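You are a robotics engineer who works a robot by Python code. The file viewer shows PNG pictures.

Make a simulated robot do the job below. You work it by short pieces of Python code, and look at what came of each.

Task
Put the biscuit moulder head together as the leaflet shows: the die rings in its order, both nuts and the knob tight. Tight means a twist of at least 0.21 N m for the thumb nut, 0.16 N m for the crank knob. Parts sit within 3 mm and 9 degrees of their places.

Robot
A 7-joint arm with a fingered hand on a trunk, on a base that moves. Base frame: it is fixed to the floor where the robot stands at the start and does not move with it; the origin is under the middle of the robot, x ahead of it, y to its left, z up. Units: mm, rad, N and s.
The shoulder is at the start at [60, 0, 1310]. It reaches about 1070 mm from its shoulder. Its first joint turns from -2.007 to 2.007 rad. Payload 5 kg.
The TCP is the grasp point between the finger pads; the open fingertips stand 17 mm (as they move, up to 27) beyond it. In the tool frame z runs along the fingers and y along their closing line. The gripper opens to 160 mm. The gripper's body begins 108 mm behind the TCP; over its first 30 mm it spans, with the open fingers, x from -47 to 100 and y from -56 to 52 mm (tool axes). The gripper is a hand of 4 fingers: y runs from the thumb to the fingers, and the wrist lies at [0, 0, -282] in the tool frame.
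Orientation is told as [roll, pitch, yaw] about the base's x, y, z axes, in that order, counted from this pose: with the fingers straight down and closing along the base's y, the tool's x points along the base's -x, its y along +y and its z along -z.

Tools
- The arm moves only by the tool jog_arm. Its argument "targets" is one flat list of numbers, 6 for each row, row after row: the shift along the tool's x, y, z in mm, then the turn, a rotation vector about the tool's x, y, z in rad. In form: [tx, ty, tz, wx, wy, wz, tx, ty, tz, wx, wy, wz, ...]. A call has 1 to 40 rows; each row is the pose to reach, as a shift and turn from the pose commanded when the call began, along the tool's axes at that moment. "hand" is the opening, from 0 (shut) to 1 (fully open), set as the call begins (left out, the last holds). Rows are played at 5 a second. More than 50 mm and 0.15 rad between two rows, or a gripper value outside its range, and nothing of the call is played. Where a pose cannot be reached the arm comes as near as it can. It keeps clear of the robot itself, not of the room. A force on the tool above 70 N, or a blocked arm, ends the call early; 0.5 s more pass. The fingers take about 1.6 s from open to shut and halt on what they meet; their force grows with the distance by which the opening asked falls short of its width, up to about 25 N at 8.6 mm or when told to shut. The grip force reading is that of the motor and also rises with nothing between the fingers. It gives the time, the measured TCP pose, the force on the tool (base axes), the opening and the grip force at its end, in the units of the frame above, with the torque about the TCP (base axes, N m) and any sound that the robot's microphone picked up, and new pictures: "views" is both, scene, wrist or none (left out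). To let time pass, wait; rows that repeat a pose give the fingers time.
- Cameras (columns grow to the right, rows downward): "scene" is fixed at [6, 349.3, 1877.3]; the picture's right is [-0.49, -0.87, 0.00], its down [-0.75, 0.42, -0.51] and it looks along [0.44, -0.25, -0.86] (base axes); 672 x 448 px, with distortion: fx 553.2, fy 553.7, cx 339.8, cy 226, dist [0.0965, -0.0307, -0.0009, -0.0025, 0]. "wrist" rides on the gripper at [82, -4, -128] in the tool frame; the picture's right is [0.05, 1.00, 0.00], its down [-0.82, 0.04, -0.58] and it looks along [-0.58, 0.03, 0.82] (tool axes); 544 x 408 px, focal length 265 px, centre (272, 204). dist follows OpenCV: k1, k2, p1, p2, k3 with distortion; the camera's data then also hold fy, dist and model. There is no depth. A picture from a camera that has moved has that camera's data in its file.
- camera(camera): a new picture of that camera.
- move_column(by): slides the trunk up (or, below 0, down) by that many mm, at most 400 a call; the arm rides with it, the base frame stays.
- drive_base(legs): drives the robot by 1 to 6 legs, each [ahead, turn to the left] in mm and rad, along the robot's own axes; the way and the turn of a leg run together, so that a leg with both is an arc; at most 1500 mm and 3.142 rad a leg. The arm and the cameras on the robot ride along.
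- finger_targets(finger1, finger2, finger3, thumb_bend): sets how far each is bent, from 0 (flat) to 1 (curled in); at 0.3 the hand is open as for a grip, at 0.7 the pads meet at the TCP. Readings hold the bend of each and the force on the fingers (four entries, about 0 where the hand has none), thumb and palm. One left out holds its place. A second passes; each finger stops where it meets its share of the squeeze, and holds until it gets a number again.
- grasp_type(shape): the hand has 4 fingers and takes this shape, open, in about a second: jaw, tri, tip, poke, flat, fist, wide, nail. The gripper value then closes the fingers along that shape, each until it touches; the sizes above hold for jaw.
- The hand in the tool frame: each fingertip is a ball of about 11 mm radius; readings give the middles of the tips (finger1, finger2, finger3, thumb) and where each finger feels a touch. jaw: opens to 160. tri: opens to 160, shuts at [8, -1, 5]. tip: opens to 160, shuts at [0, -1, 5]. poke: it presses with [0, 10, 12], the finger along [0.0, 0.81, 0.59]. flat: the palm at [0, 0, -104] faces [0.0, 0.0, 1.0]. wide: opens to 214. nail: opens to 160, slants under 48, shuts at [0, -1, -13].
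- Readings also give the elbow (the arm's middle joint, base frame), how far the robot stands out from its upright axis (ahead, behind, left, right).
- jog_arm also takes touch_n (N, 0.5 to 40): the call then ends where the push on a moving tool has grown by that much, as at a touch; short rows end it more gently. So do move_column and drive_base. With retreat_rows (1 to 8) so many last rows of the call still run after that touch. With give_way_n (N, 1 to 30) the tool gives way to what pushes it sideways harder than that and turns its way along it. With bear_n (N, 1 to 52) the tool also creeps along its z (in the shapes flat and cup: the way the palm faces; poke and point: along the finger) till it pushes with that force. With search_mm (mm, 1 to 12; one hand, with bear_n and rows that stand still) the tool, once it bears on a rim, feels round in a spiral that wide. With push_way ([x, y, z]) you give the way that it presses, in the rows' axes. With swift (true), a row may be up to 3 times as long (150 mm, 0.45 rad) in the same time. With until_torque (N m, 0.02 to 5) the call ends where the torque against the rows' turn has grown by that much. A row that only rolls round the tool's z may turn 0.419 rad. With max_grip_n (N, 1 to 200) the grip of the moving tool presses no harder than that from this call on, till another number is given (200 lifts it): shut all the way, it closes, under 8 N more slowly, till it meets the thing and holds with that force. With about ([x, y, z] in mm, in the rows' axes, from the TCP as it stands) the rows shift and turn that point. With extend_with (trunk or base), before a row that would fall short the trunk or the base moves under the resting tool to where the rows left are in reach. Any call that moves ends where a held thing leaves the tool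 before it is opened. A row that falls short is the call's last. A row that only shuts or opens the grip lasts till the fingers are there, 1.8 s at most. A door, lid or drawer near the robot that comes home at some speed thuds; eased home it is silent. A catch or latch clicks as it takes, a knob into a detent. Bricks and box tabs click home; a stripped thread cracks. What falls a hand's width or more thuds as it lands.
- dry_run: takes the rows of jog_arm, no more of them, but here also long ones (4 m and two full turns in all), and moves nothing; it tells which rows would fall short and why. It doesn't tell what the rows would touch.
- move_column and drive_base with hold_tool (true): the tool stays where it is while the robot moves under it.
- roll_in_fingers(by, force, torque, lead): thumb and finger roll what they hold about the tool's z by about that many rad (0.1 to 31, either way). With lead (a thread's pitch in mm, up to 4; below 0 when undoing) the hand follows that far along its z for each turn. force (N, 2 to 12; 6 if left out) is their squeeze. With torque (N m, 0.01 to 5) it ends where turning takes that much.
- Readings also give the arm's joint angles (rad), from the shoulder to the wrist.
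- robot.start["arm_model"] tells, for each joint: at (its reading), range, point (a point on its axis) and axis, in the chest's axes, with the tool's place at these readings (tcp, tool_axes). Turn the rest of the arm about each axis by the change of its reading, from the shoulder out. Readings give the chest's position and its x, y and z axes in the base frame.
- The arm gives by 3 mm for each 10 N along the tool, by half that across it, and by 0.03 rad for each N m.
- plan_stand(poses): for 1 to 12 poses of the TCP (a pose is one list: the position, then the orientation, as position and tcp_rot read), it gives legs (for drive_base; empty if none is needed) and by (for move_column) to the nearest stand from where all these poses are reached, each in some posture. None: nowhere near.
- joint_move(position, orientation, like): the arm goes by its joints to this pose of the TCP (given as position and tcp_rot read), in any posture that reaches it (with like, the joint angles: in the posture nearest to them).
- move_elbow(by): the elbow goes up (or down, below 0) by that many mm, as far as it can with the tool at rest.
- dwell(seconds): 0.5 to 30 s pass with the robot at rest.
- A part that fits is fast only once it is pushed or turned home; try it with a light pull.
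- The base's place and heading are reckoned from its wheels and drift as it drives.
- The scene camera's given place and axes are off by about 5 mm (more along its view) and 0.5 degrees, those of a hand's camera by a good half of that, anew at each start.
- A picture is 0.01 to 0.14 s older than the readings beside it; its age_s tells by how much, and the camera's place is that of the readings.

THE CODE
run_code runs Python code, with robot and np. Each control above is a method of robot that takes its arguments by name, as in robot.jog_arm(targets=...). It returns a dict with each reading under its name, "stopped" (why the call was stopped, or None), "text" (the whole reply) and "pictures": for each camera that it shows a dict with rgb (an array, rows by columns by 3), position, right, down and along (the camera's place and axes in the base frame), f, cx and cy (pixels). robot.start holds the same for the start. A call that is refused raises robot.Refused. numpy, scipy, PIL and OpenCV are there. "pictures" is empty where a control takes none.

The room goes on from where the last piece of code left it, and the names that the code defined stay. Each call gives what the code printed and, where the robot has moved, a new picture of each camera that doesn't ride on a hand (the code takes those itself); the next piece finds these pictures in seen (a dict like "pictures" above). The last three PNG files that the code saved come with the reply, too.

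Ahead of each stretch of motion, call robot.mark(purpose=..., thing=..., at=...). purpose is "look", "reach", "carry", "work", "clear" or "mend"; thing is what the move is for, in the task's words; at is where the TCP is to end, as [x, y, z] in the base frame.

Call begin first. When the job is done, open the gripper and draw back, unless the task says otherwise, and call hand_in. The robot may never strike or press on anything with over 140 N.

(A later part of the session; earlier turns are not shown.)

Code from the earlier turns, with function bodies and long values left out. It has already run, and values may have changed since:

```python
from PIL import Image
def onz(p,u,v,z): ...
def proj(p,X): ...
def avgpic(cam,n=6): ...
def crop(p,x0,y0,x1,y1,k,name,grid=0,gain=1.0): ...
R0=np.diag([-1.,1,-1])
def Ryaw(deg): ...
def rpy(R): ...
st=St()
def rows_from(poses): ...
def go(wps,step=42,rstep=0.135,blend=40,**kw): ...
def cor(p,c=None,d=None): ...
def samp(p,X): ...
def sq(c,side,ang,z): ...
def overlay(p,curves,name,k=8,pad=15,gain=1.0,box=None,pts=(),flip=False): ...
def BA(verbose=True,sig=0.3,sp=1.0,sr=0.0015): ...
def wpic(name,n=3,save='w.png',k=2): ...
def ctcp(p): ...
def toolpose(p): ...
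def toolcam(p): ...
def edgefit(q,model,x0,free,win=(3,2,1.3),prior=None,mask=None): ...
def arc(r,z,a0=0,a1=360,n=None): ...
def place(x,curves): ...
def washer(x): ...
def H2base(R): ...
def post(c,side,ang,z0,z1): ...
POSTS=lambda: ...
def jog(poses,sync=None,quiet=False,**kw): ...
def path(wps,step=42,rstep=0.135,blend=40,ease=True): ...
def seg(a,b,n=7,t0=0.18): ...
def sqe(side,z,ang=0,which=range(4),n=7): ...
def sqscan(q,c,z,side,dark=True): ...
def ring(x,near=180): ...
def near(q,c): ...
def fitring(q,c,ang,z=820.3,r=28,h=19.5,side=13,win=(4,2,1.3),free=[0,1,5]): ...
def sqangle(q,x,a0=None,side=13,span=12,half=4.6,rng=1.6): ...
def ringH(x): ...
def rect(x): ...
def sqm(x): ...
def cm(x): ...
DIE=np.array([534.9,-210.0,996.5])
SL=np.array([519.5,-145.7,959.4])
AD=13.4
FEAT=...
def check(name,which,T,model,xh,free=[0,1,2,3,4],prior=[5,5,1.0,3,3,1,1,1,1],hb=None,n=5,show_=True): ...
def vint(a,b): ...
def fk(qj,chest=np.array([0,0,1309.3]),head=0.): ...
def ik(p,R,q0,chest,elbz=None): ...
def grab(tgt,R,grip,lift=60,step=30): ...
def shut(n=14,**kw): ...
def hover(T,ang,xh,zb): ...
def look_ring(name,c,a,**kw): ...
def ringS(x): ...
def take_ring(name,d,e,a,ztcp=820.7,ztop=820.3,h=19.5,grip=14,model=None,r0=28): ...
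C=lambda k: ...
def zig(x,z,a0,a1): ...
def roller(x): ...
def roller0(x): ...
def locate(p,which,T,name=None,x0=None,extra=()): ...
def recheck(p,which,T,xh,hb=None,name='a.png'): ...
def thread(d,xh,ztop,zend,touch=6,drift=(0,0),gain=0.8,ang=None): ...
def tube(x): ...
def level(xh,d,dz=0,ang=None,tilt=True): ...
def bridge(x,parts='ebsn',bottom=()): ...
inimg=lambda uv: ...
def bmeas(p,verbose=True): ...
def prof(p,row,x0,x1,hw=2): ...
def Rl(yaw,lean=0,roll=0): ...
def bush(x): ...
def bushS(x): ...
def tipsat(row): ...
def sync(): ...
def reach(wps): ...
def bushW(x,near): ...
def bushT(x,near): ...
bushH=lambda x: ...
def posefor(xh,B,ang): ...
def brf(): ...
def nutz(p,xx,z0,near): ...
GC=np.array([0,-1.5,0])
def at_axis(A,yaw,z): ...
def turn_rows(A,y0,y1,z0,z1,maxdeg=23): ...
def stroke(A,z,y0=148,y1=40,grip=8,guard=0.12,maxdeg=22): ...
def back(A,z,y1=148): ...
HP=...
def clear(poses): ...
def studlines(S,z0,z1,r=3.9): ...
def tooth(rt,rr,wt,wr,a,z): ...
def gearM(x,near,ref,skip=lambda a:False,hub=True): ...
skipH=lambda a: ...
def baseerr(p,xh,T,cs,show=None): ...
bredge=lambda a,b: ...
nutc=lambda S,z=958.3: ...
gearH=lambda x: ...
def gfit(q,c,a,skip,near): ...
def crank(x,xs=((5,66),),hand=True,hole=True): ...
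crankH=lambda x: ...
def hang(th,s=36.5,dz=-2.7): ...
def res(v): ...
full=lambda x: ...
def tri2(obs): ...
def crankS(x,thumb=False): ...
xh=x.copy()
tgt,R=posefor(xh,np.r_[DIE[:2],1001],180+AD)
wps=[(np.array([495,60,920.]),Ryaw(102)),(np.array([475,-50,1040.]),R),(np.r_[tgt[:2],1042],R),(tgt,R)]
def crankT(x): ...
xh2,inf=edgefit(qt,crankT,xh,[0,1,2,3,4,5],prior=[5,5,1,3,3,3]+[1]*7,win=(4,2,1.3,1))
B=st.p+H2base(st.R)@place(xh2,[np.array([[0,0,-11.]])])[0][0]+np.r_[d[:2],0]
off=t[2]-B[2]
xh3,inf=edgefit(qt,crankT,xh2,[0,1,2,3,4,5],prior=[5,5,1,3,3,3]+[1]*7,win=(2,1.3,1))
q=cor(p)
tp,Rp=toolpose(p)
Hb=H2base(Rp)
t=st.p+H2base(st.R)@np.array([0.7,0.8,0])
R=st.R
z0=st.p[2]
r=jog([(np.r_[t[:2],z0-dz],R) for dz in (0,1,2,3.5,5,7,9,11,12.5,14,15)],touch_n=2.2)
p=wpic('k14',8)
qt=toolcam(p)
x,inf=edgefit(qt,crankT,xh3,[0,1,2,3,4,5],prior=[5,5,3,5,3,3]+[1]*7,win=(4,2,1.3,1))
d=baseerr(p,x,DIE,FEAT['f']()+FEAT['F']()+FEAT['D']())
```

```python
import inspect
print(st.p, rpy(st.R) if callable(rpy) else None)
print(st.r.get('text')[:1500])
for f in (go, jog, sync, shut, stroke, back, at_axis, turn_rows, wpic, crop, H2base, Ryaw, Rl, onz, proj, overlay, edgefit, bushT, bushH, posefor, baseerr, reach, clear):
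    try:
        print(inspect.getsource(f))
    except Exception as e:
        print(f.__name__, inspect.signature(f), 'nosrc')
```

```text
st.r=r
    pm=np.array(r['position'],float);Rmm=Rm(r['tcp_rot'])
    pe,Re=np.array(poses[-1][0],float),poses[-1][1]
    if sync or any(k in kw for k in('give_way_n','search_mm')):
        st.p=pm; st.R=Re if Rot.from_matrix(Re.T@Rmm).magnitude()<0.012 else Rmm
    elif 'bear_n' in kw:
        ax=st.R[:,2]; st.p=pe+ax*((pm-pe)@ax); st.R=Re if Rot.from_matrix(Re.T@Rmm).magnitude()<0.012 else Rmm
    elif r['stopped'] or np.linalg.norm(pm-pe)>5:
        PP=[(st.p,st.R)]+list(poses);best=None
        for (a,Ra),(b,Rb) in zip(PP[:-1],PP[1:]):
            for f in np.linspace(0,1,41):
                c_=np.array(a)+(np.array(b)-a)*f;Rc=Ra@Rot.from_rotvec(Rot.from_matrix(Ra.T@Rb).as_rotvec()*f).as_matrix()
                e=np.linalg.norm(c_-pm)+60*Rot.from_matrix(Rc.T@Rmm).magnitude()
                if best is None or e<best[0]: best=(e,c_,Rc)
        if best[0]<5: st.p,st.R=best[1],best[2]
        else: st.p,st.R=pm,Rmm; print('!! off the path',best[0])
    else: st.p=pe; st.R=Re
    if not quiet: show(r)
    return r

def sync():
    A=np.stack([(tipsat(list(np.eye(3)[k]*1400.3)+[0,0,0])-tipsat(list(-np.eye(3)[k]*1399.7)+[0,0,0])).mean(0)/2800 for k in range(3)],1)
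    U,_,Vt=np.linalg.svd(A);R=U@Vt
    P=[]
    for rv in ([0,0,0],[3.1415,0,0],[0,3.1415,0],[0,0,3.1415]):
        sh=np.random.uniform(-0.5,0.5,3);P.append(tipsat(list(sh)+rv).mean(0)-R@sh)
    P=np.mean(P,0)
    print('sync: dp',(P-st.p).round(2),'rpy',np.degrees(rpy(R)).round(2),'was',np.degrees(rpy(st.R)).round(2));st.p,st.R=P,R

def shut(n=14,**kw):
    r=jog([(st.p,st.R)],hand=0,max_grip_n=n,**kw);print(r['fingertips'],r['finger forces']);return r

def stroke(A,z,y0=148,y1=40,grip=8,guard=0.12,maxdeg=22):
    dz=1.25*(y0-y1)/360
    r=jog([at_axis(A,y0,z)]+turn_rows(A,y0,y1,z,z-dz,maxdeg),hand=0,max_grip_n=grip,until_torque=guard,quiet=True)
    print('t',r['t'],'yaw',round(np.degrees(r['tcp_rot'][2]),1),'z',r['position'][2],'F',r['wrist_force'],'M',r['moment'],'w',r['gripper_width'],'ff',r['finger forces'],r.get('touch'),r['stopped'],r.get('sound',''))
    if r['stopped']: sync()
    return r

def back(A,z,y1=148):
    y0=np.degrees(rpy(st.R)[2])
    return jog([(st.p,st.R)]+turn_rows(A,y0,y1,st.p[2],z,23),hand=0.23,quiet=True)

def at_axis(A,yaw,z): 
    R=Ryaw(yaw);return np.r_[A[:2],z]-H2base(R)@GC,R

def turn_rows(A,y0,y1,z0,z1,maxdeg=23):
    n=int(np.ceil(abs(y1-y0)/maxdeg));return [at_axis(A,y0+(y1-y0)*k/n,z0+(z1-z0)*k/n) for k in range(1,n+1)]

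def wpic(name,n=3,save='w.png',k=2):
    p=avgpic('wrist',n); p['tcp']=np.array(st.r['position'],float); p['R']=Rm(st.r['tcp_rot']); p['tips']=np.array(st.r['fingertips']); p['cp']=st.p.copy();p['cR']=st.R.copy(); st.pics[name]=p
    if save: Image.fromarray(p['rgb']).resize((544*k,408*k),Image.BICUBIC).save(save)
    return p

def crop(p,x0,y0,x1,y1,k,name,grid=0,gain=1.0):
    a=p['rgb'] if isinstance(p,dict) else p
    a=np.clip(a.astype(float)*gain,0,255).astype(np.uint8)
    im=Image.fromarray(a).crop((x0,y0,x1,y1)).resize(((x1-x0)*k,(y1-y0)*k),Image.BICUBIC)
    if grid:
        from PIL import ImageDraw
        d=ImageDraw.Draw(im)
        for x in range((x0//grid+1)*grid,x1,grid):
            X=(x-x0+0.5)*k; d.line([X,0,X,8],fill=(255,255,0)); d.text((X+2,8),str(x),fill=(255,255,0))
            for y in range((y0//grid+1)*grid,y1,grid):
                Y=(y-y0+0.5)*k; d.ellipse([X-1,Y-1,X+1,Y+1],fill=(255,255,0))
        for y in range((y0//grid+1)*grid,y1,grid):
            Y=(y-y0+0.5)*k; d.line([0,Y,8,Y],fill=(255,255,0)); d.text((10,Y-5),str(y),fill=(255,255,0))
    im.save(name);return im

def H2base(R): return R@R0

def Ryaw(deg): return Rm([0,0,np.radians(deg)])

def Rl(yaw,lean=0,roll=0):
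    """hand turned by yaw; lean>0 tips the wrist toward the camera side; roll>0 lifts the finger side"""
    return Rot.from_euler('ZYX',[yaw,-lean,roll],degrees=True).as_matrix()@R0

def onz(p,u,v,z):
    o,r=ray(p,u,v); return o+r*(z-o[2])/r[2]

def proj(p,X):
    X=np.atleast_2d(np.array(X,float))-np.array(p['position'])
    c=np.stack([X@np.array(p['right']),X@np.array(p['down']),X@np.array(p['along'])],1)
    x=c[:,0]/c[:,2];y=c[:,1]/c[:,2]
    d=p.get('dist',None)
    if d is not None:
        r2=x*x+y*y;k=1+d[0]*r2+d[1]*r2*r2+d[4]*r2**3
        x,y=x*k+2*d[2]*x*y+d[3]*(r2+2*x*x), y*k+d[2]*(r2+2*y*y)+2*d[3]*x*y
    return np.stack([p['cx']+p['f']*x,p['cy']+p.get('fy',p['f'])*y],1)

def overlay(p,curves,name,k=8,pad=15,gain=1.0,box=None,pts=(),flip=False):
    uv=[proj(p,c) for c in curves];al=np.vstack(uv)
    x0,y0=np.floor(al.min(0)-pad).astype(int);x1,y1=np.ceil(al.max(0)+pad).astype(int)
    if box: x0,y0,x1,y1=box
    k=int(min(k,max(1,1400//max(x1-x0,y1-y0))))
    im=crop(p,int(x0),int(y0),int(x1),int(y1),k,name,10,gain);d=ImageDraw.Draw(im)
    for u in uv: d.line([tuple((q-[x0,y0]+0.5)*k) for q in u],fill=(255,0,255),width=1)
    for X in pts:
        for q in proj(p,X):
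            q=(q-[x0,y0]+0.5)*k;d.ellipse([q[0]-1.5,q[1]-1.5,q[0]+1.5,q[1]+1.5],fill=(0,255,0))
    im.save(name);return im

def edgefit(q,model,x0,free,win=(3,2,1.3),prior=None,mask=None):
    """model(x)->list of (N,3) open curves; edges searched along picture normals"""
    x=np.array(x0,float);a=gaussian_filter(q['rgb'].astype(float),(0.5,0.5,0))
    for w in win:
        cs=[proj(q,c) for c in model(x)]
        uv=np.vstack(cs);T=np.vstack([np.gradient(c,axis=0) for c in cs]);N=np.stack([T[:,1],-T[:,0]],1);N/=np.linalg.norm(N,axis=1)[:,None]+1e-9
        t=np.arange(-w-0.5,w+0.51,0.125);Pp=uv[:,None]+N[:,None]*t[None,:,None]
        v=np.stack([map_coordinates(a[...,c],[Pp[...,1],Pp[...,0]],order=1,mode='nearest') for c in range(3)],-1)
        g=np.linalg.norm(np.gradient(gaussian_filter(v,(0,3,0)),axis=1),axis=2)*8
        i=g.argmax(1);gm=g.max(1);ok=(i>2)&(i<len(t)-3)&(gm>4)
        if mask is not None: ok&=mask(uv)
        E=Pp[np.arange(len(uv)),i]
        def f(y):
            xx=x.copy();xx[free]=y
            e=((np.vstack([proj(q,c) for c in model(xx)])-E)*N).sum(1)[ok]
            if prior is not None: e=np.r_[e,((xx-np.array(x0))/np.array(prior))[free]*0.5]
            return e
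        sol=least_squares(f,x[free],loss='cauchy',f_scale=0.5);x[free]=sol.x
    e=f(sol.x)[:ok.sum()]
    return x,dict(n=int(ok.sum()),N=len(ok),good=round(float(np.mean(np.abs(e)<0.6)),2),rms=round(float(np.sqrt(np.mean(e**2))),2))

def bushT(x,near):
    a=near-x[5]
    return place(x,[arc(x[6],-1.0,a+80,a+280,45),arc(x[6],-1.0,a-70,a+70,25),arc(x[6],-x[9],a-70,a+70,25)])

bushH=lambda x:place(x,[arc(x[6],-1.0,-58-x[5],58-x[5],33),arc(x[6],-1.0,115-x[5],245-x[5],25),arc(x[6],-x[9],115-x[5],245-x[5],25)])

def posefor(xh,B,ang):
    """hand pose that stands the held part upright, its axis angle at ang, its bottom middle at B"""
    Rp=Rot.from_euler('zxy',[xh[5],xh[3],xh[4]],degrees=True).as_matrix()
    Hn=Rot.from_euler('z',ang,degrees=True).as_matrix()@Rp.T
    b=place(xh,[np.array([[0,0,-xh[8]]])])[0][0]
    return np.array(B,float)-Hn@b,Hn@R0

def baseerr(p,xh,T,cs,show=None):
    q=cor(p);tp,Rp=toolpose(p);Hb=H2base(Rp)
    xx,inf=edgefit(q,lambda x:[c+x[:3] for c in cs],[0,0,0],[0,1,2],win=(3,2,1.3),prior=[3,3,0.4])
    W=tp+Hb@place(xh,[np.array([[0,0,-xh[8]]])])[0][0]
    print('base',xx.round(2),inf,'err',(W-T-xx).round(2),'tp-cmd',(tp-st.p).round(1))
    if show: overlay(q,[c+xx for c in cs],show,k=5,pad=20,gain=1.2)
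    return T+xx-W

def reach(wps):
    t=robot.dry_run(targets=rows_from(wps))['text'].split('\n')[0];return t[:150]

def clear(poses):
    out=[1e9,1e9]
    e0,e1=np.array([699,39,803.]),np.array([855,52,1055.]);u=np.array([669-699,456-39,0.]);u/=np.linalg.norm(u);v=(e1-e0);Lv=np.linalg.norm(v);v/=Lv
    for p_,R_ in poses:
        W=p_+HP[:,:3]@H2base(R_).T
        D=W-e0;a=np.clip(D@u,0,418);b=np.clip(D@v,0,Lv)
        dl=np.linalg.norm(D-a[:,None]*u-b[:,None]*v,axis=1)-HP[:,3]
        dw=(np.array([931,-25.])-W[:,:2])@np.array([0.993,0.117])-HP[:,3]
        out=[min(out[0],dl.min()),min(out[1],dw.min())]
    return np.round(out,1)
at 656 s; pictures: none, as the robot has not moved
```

```python
print(st.p, np.degrees(rpy(st.R)))
print(st.r.get('text')[:1800])
print(GC, R0)
```

```text
[ 459.13183277 -228.64498654 1001.91750213] [  0.92542316  -0.68817423 103.46803603]
t: 656.4
position: [459.1, -229.7, 1003.4]
tcp_rot: [0.014, -0.009, 1.805]
wrist_force: [0.9, -0.5, 0.9]
moment: [0.03, -0.07, 0.0]
gripper_width: 11.8
finger_force: 20.0
shape: nail
bend: [0.17, 0.73, 0.25, 0.57]
finger forces: [0.1, 17.8, 0.0, 0.0, 18.9, 0.1]
fingertips: [[30.5, 105.5, -0.1], [0.0, 15.6, -12.3], [-29.8, 96.8, 4.0], [0.2, -19.6, -13.8]]
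touch: [-, [-0.7, 8.1, -11.7], -, [-2.2, -11.1, -12.4]]
joint angles: [-0.19, 0.569, -0.773, 2.457, 0.843, 0.541, 1.337]
elbow: [409.7, -39.6, 1630.5]
joints allow a turn about the tool's z of: [2.269, -6.109]
trunk travel left (down, up): [-927.0, 63.0]
robot x, y, heading: [115.2, -60.2, 0.005]
stands out: [433.0, 302.0, 345.0, 345.0]
chest position: [115.6, -59.0, 1315.7]
chest axes: [[1.0, 0.0018, -0.0002], [-0.0018, 1.0, 0.0], [0.0002, 0.0, 1.0]]
[ 0.  -1.5  0. ] [[-1.  0.  0.]
 [ 0.  1.  0.]
 [ 0.  0. -1.]]
at 656 s; pictures: none, as the robot has not moved
```

```python
ps=avgpic('scene',4); st.pics['s_k0']=ps
Image.fromarray(ps['rgb']).resize((1344,896),Image.BICUBIC).save('s.png')
print(proj(ps,[[712,-356.8,817],[581.8,360.5,818]]))
p=wpic('crank_end',3,'w.png')
```

```text
[[446.87967479 111.91104854]
 [199.98545141 279.91492455]]
at 656 s; pictures: s.png, w.png
```

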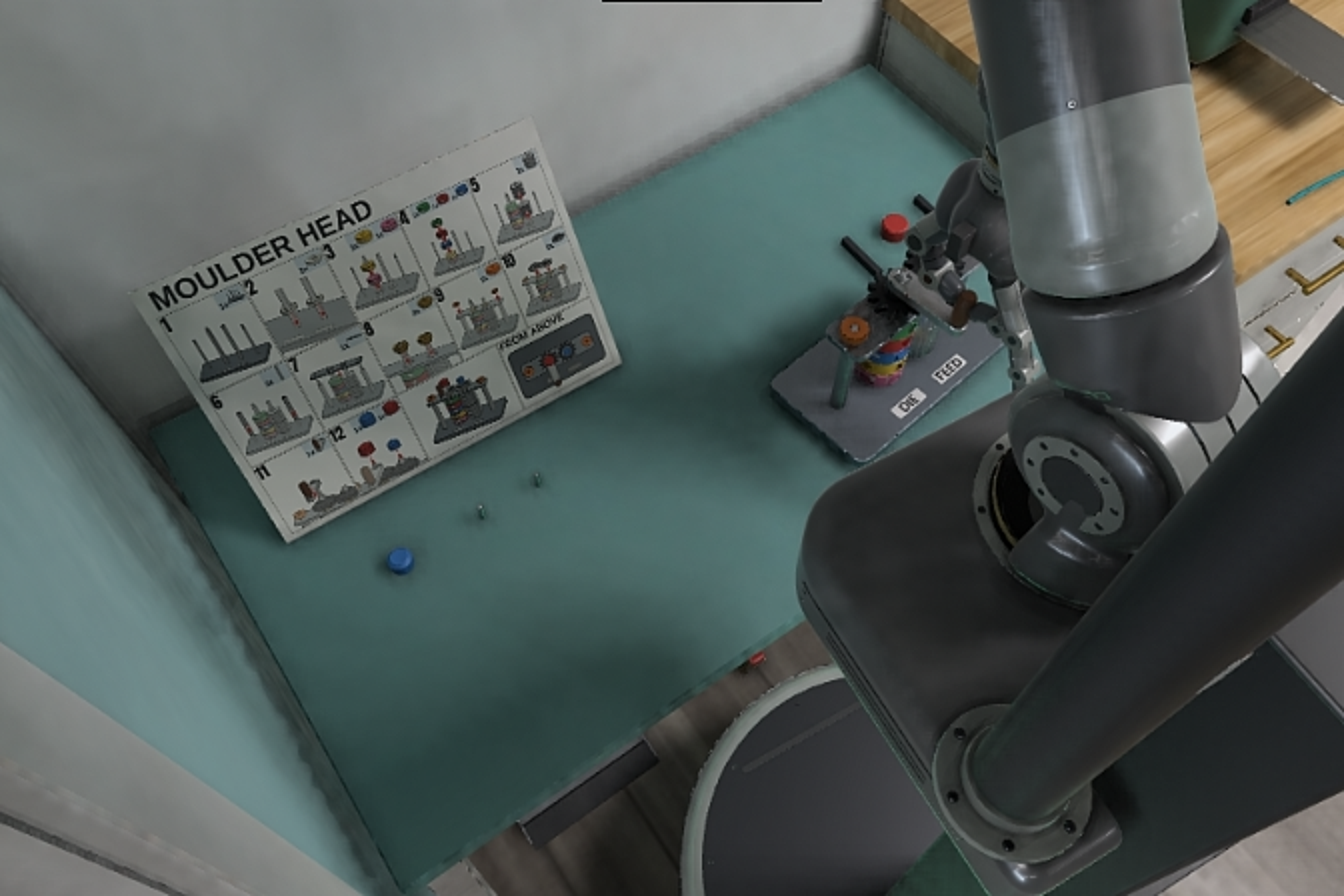

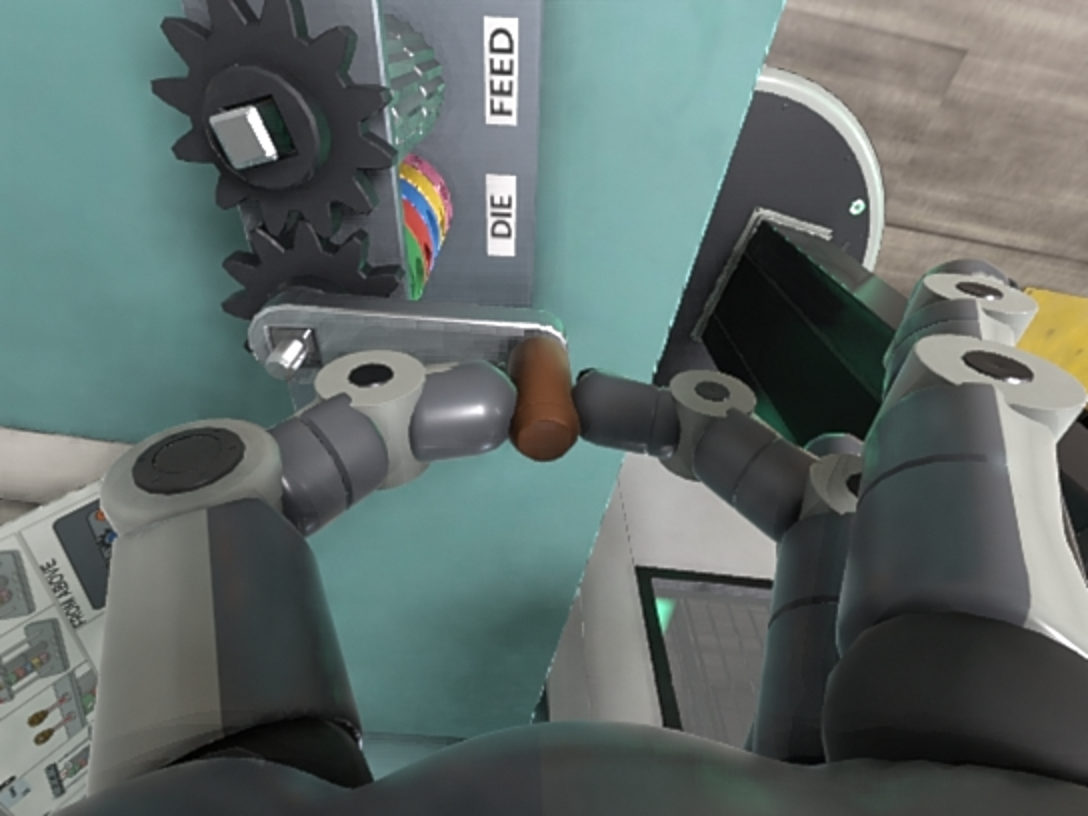

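```python
print(HP.shape); print(HP.round(0))
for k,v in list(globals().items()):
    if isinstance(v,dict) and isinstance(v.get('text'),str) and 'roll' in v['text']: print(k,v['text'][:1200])
KN=np.array([712,-356.8,817.])
up=(st.p+[0,0,45],Ryaw(103.5))
for yp in (13,193):
    w=[up,([640,-320,1040],Ryaw((103.5+yp)/2)),(np.r_[KN[:2],900],Ryaw(yp)),(np.r_[KN[:2],802],Ryaw(yp))]
    print(yp,reach(w),clear(w))
    w2=w+[(np.r_[KN[:2],1040],Ryaw(yp))]
    if yp==13: ys=[58,10,-20,-50]
    else: ys=[225,258,200,148]
    w2+=[(np.r_[DIE[:2],1040],Ryaw(ys[0]))]+[(np.r_[DIE[:2],985],Ryaw(y)) for y in ys]
    print('  ',robot.dry_run(targets=rows_from(w2))['text'][:900])
```

```text
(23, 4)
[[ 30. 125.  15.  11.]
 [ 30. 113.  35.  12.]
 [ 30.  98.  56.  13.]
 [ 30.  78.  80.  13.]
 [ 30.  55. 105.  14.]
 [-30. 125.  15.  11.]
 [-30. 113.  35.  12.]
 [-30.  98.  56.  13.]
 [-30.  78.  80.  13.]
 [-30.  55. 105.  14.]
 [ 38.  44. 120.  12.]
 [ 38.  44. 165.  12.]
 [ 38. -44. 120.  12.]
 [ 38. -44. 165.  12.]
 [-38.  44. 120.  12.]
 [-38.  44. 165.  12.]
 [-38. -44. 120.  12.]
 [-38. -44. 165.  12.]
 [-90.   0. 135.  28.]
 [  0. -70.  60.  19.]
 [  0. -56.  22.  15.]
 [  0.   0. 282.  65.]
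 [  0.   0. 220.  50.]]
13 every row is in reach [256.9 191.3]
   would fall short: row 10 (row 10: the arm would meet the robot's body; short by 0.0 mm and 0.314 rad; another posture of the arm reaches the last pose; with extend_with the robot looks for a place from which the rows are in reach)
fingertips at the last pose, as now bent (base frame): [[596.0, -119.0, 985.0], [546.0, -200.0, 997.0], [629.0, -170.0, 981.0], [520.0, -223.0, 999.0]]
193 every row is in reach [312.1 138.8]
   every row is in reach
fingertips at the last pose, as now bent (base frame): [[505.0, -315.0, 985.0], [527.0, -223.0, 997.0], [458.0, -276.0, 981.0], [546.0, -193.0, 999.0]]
at 656 s; pictures: scene
```

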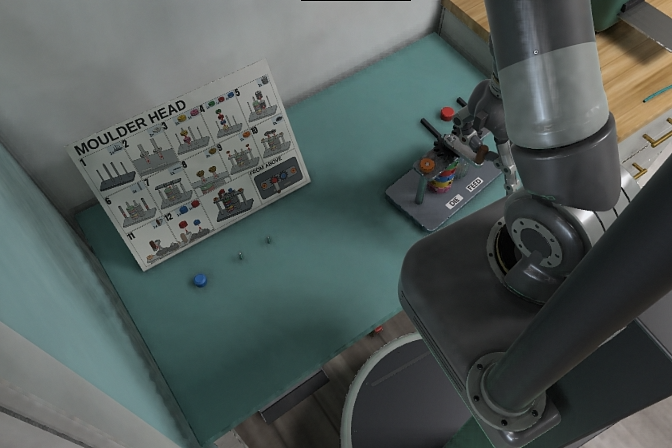

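```python
robot.mark(purpose='clear',thing='crank',at=[459,-229,1042])
p0=st.p.copy()
r=jog([(st.p,st.R),(p0+[0,0,8],st.R),(p0+[0,0,28],Ryaw(103.5)),(p0+[0,0,42],Ryaw(103.5))],hand=0.27,max_grip_n=20)
robot.mark(purpose='reach',thing='red knob',at=[712,-356.8,803])
tp,R=at_axis(KN,140,845)
w=[([640,-320,1046],Ryaw(128)),(tp+[0,0,90],R),(tp,R)]
print(reach(w))
r=go(w)
p=wpic('knob_h',4,'w.png')
```

```text
t 658.5 pos [458.8, -227.8, 1044.3] rpy(deg) [  0.1   0.1 103.5] F [1.3, -0.2, 0.0] M [-0.02, 0.01, 0.01] w 42.6 gf 0.0 stop None
   joints allow a turn about the tool's z of: [2.793, -6.109]
every row is in reach
t 661.5 pos [711.6, -358.2, 845.7] rpy(deg) [  0.1  -0.1 140. ] F [-0.8, 0.6, 0.5] M [0.03, 0.01, 0.0] w 42.6 gf 0.0 stop None
   joints allow a turn about the tool's z of: [2.269, -5.061]
at 662 s; pictures: scene, w.png
```

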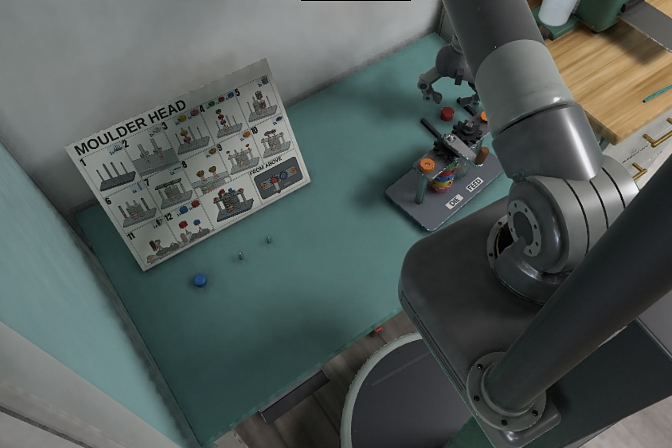

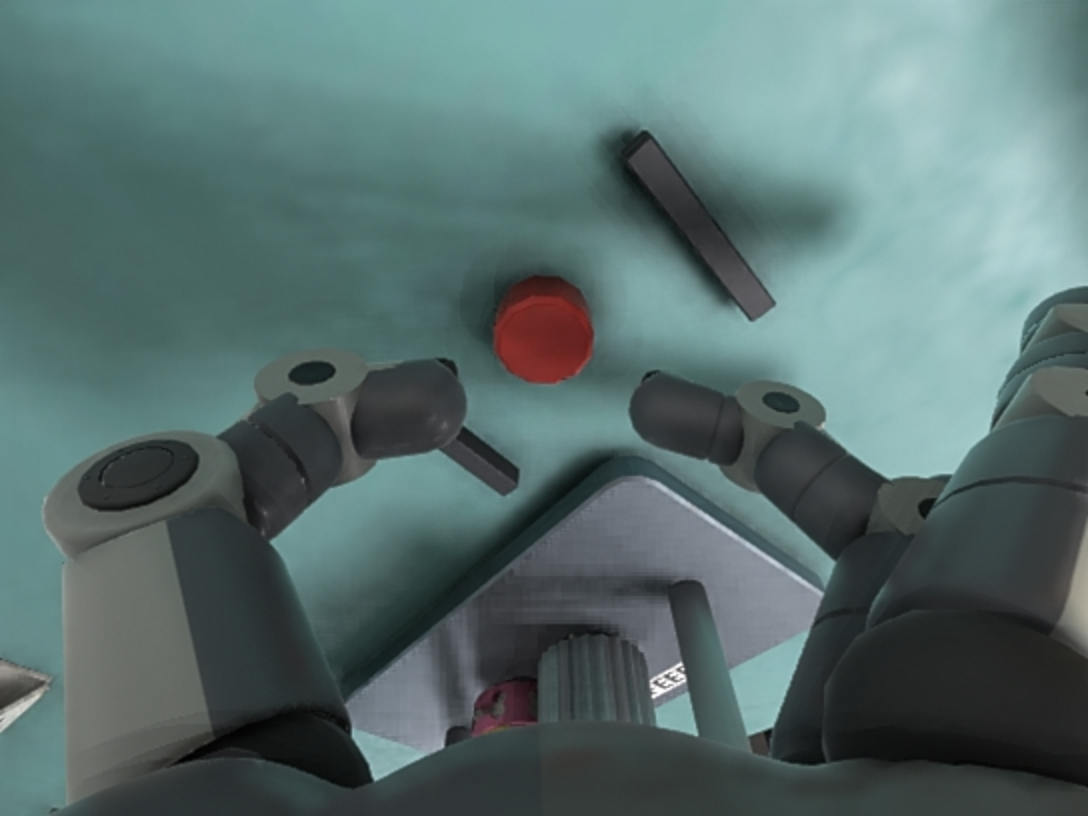

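```python
p=st.pics['knob_h'];q=cor(p)
crop(p,235,125,310,200,12,'a.png',10,1.5)
for nm,uv,z in (('bar2 a',(320,68),810),('bar2 b',(383,156),810),('bar1 end',(254,241),810),('bar1 mid',(228,222),810),('plate corner',(315,238),816.8),('plate right edge',(408,296),816.8),('knob top',(272,170),817)):
    print(nm,onz(q,*uv,z).round(1))
ps=avgpic('scene',4); st.pics['s_k1']=ps
crop(ps,400,85,510,195,9,'b.png',10,1.6)
```

```text
bar2 a [ 743.  -414.1  810. ]
bar2 b [ 672.4 -420.4  810. ]
bar1 end [ 664.  -302.9  810. ]
bar1 mid [ 692.2 -299.3  810. ]
plate corner [ 642.3 -348.1  816.8]
plate right edge [ 525.5 -379.9  816.8]
knob top [ 711.3 -357.2  817. ]
at 662 s; pictures: a.png, b.png
```

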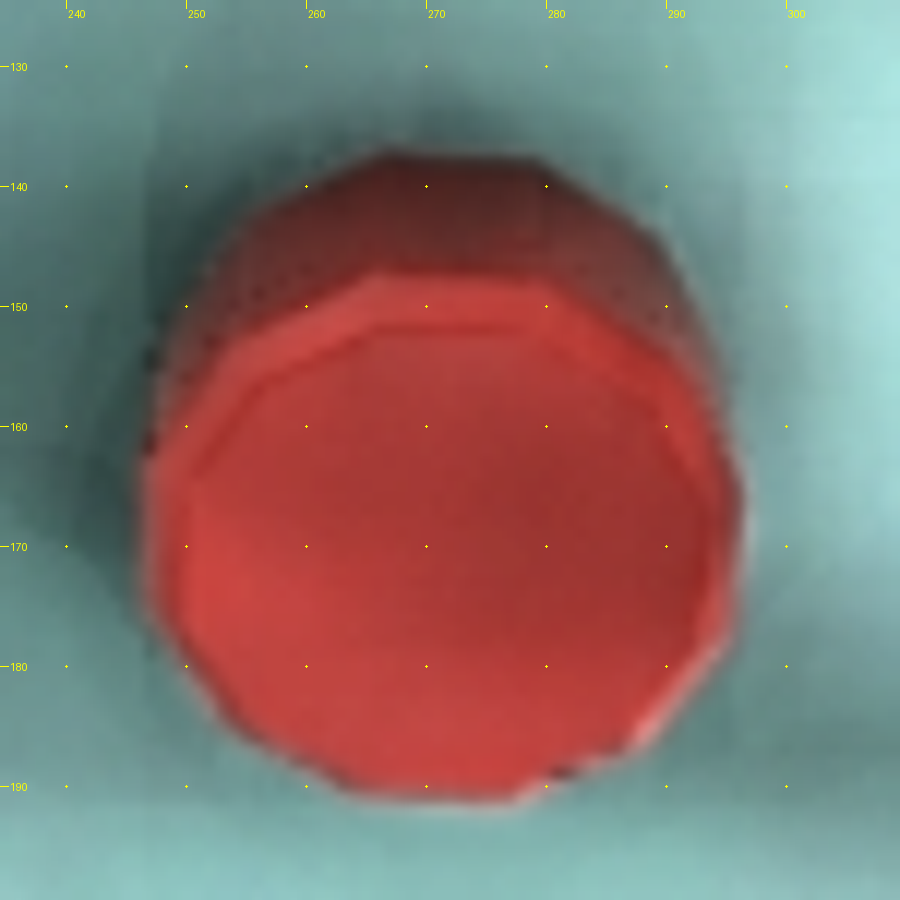

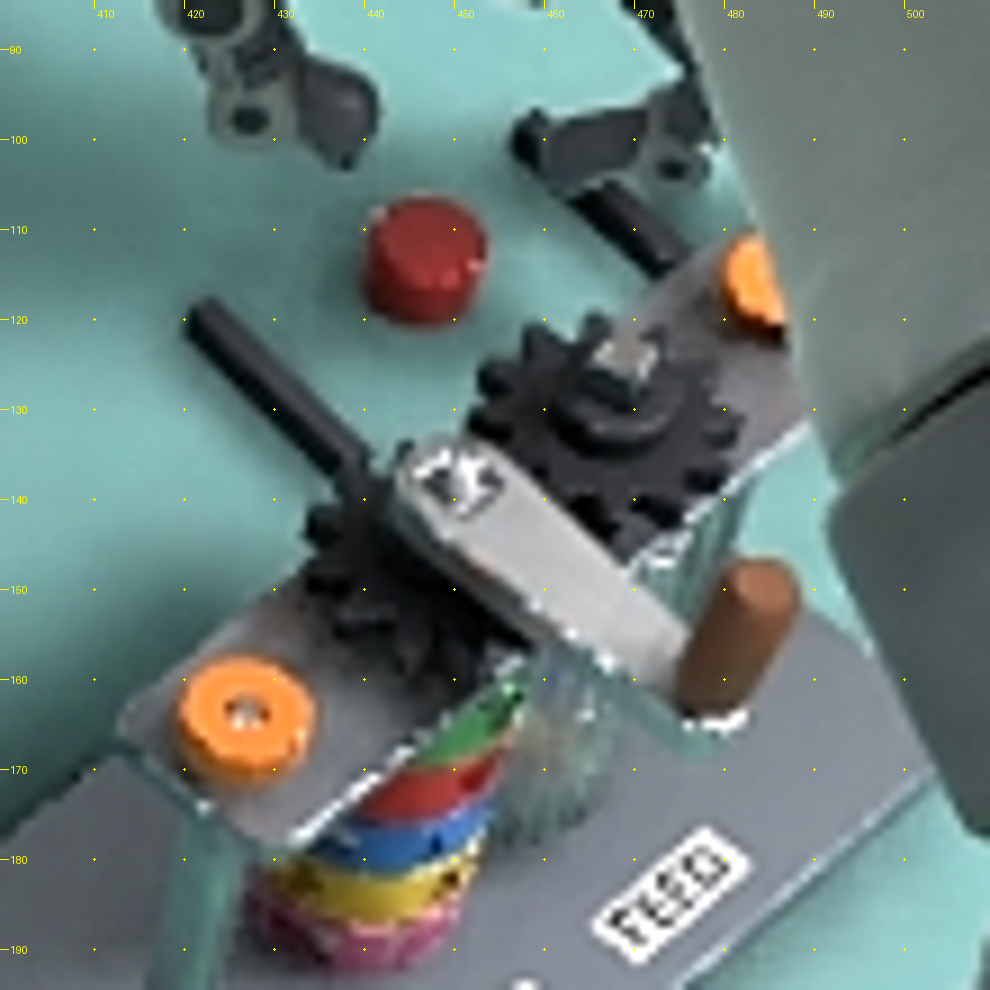

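```python
def poly(r,z,k0,k1,n=12,m=6):
    out=[]
    for k in range(k0,k1):
        a,b=np.radians([360/n*(k-0.5),360/n*(k+0.5)])
        A,B=np.array([r*np.cos(a),r*np.sin(a),z]),np.array([r*np.cos(b),r*np.sin(b),z])
        out.append(A+(B-A)*np.linspace(0.15,0.85,m)[:,None])
    return out
# x=[x,y,z bottom,rx,ry,ang (a flat faces the camera),R,shoulder,height,top R]
def knobM(x): return place(x,poly(x[6],0,-2,3)+poly(x[6],x[7],-2,3)+poly(x[9],x[8],-2,3)+poly(x[6],x[7],3,5)+poly(x[6],x[7],8,10)+poly(x[9],x[8],5,8))
x0=[711.3,-357.2,800,0,0,320,15,14,16,13]
xk,inf=edgefit(q,knobM,x0,[0,1,5,6,7,8,9],win=(2.5,1.8,1.2),prior=[3,3,1,1,1,10,2,2,2,2])
print(xk.round(2),inf)
overlay(q,knobM(xk),'a.png',k=14,pad=8,gain=1.5)
print(toolpose(p)[0],st.p)
```

```text
[ 711.07 -356.55  800.      0.      0.    320.09   16.88   17.09   19.25   15.22] {'n': 129, 'N': 132, 'good': 0.88, 'rms': 0.39}
[ 710.55024401 -358.32414853  844.63478492] [ 711.03581859 -357.94906666  845.        ]
at 662 s; pictures: a.png
```

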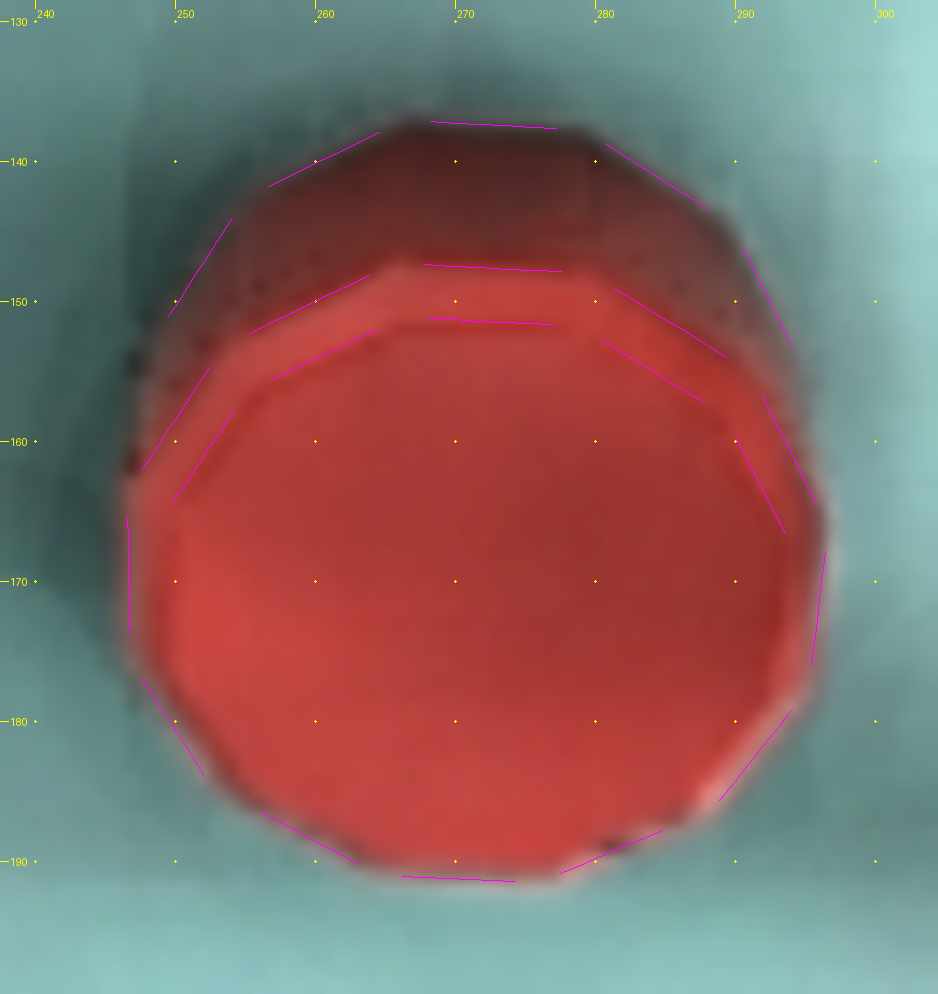

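```python
KN=np.array([711.5,-356.25,819.])
robot.mark(purpose='reach',thing='red knob',at=[710.5,-357.4,802])
tp,R=at_axis(KN,140,801.8)
r=go([(tp+[0,0,12],R),(tp,R)],step=16,touch_n=4)
if r['stopped']: sync()
r=shut(6)
print(r.get('touch'))
p=wpic('knob_g',4,'w.png')
```

```text
t 663.7 pos [711.2, -355.3, 800.7] rpy(deg) [  0.1  -0.1 139.9] F [0.4, -0.9, 0.2] M [0.0, -0.03, 0.01] w 42.6 gf 0.0 stop None
   joints allow a turn about the tool's z of: [2.269, -5.061]
t 664.8 pos [711.2, -355.3, 801.0] rpy(deg) [  0.1  -0.1 139.9] F [0.1, -0.3, -0.2] M [0.03, 0.0, -0.02] w 30.2 gf 5.9 stop None
   mean force: [0.01, 0.05, -0.29] | touch: [-, [0.5, 14.7, -11.5], -, [0.5, -18.0, -13.7]] | joints allow a turn about the tool's z of: [2.269, -5.061]
[[29.7, 121.1, -11.1], [-0.2, 23.8, -11.7], [-30.0, 120.4, -11.2], [0.7, -28.5, -13.0]] [0.0, 2.4, 0.0, 0.0, 2.2, 0.0]
[None, [0.5, 14.7, -11.5], None, [0.5, -18.0, -13.7]]
at 665 s; pictures: scene, w.png
```

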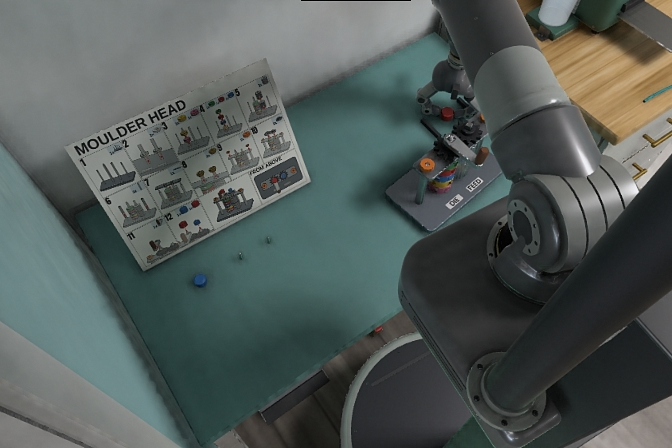

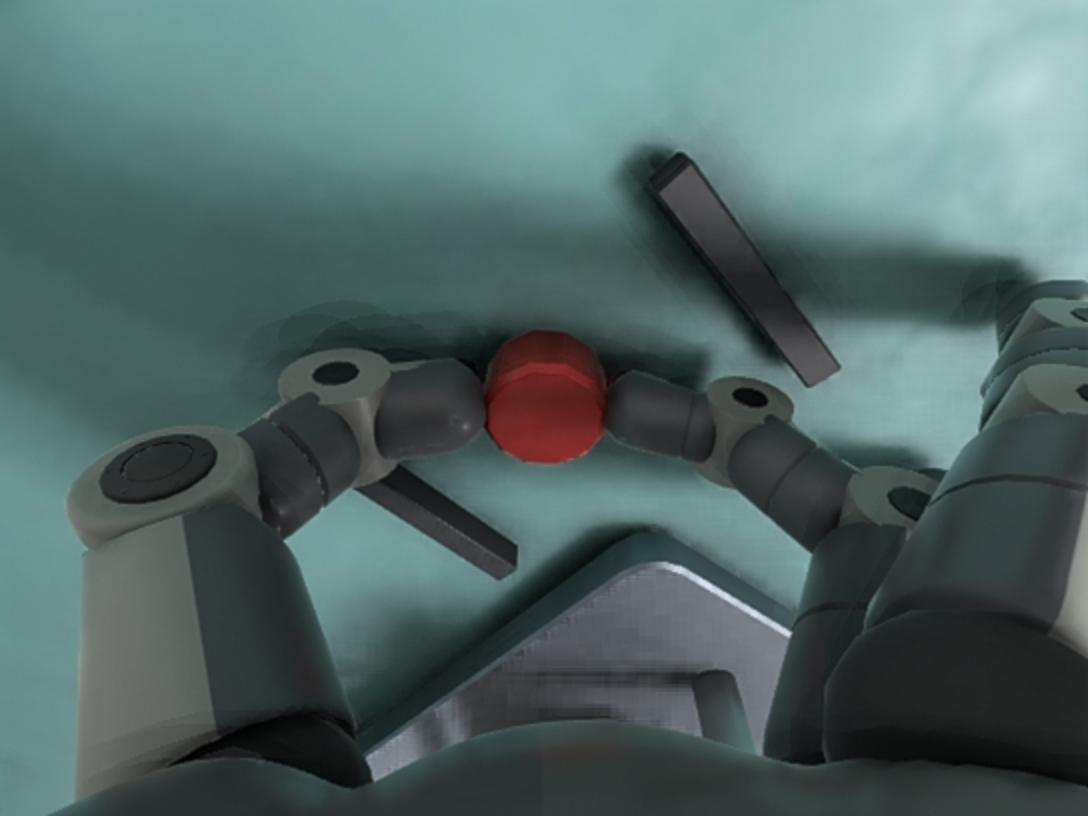

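```python
robot.mark(purpose='carry',thing='red knob',at=[536,-210,1003])
p0=st.p.copy()
r=go([(p0+[0,0,22],st.R)],step=10,max_grip_n=9,hand=0)
print(r['touch'],r['finger forces'])
p=wpic('knob_l',4,'w.png')
import re
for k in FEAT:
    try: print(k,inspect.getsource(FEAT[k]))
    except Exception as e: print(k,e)
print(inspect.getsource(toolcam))
```

```text
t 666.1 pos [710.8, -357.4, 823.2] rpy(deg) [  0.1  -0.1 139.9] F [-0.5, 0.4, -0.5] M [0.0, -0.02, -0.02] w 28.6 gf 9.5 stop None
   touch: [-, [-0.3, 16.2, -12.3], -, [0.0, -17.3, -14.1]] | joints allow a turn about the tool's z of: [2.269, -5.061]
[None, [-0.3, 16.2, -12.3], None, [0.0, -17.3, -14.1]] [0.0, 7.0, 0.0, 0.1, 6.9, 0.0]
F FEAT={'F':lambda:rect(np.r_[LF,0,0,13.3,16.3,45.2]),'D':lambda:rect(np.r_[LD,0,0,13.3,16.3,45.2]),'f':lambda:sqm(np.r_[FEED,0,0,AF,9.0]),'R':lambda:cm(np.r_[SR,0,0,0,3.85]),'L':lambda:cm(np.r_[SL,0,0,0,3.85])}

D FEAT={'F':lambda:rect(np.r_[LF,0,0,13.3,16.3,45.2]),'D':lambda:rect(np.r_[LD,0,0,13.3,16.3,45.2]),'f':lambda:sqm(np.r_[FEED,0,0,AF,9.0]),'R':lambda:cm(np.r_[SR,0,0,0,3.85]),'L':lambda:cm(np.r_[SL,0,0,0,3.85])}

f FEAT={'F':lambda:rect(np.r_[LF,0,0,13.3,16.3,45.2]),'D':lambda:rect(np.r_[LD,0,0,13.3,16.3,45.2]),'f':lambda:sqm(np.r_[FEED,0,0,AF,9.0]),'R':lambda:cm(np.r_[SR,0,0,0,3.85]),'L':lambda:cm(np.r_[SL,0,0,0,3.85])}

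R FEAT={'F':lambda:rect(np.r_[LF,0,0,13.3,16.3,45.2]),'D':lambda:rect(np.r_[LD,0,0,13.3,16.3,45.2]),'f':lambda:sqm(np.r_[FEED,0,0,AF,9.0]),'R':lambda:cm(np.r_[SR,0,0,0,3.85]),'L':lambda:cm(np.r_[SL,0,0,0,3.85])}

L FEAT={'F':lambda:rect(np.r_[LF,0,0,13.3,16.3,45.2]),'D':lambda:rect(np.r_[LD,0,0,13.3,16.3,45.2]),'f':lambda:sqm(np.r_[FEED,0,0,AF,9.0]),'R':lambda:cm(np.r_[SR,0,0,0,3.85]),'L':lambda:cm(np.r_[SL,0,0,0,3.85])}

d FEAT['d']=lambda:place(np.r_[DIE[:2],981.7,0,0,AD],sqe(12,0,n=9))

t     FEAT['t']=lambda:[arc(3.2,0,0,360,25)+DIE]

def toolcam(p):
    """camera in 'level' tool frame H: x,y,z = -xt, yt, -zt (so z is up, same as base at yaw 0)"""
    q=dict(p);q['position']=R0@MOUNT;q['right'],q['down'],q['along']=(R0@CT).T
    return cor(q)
at 666 s; pictures: scene, w.png
```

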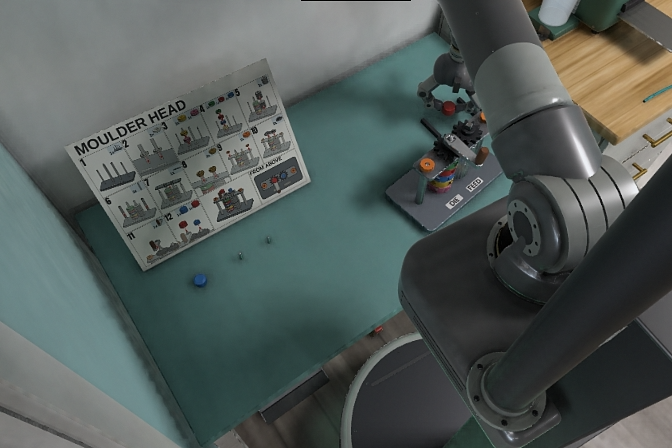

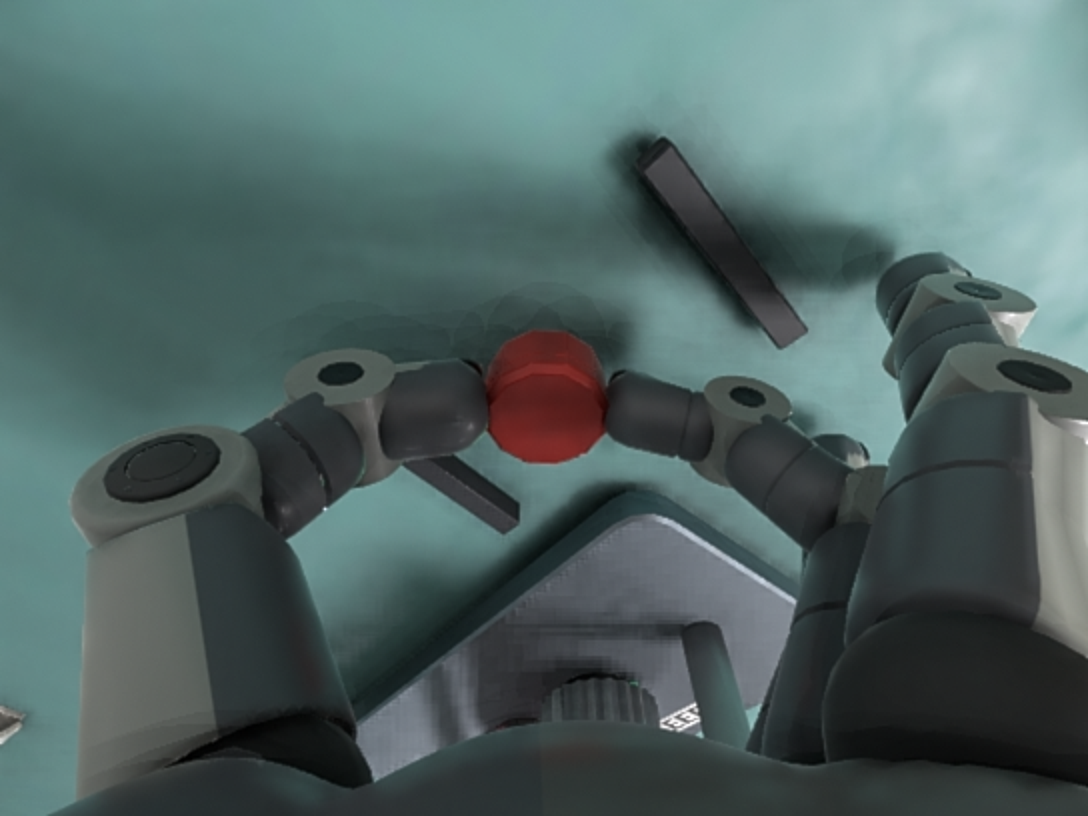

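```python
qh=toolcam(st.pics['knob_l'])
def knobH(x): return place(x,poly(x[6],0,-2,3)+poly(x[6],x[7],-2,3)+poly(x[9],x[8],-2,3)+poly(x[6],x[7],4,5)+poly(x[6],x[7],8,9)+poly(x[9],x[8],5,8))
x0=[0,-1,-1,0,0,180,16.9,17.1,19.2,15.2]
xkh,inf=edgefit(qh,knobH,x0,[0,1,2,3,4,5],win=(3,2,1.2),prior=[3,3,1,4,4,10,2,2,2,2])
print(xkh.round(2),inf)
overlay(qh,knobH(xkh),'a.png',k=10,pad=10,gain=1.5)
R=Ryaw(252); Bh=xkh[:3]
tp=np.r_[DIE[:2],1036]-H2base(R)@Bh
w=[([708,-354,960],Ryaw(178)),([668,-320,1046],Ryaw(215)),(tp+[12,-10,14],R),(tp,R)]
print(reach(w),clear(w))
r=go(w)
p=wpic('knob_d1',4,'w.png')
```

```text
[ -1.08  -1.05  -1.31  -0.39   1.72 179.34  16.9   17.1   19.2   15.2 ] {'n': 120, 'N': 120, 'good': 0.86, 'rms': 0.4}
every row is in reach [302.3 143. ]
t 669.9 pos [535.2, -210.2, 1039.0] rpy(deg) [   0.1    0.2 -107.9] F [0.0, 0.5, -0.7] M [0.02, 0.0, 0.01] w 28.6 gf 9.1 stop None
   touch: [-, [0.5, 16.0, -12.4], -, [0.8, -16.8, -14.6]] | joints allow a turn about the tool's z of: [5.061, -3.491]
at 670 s; pictures: scene, a.png, w.png
```

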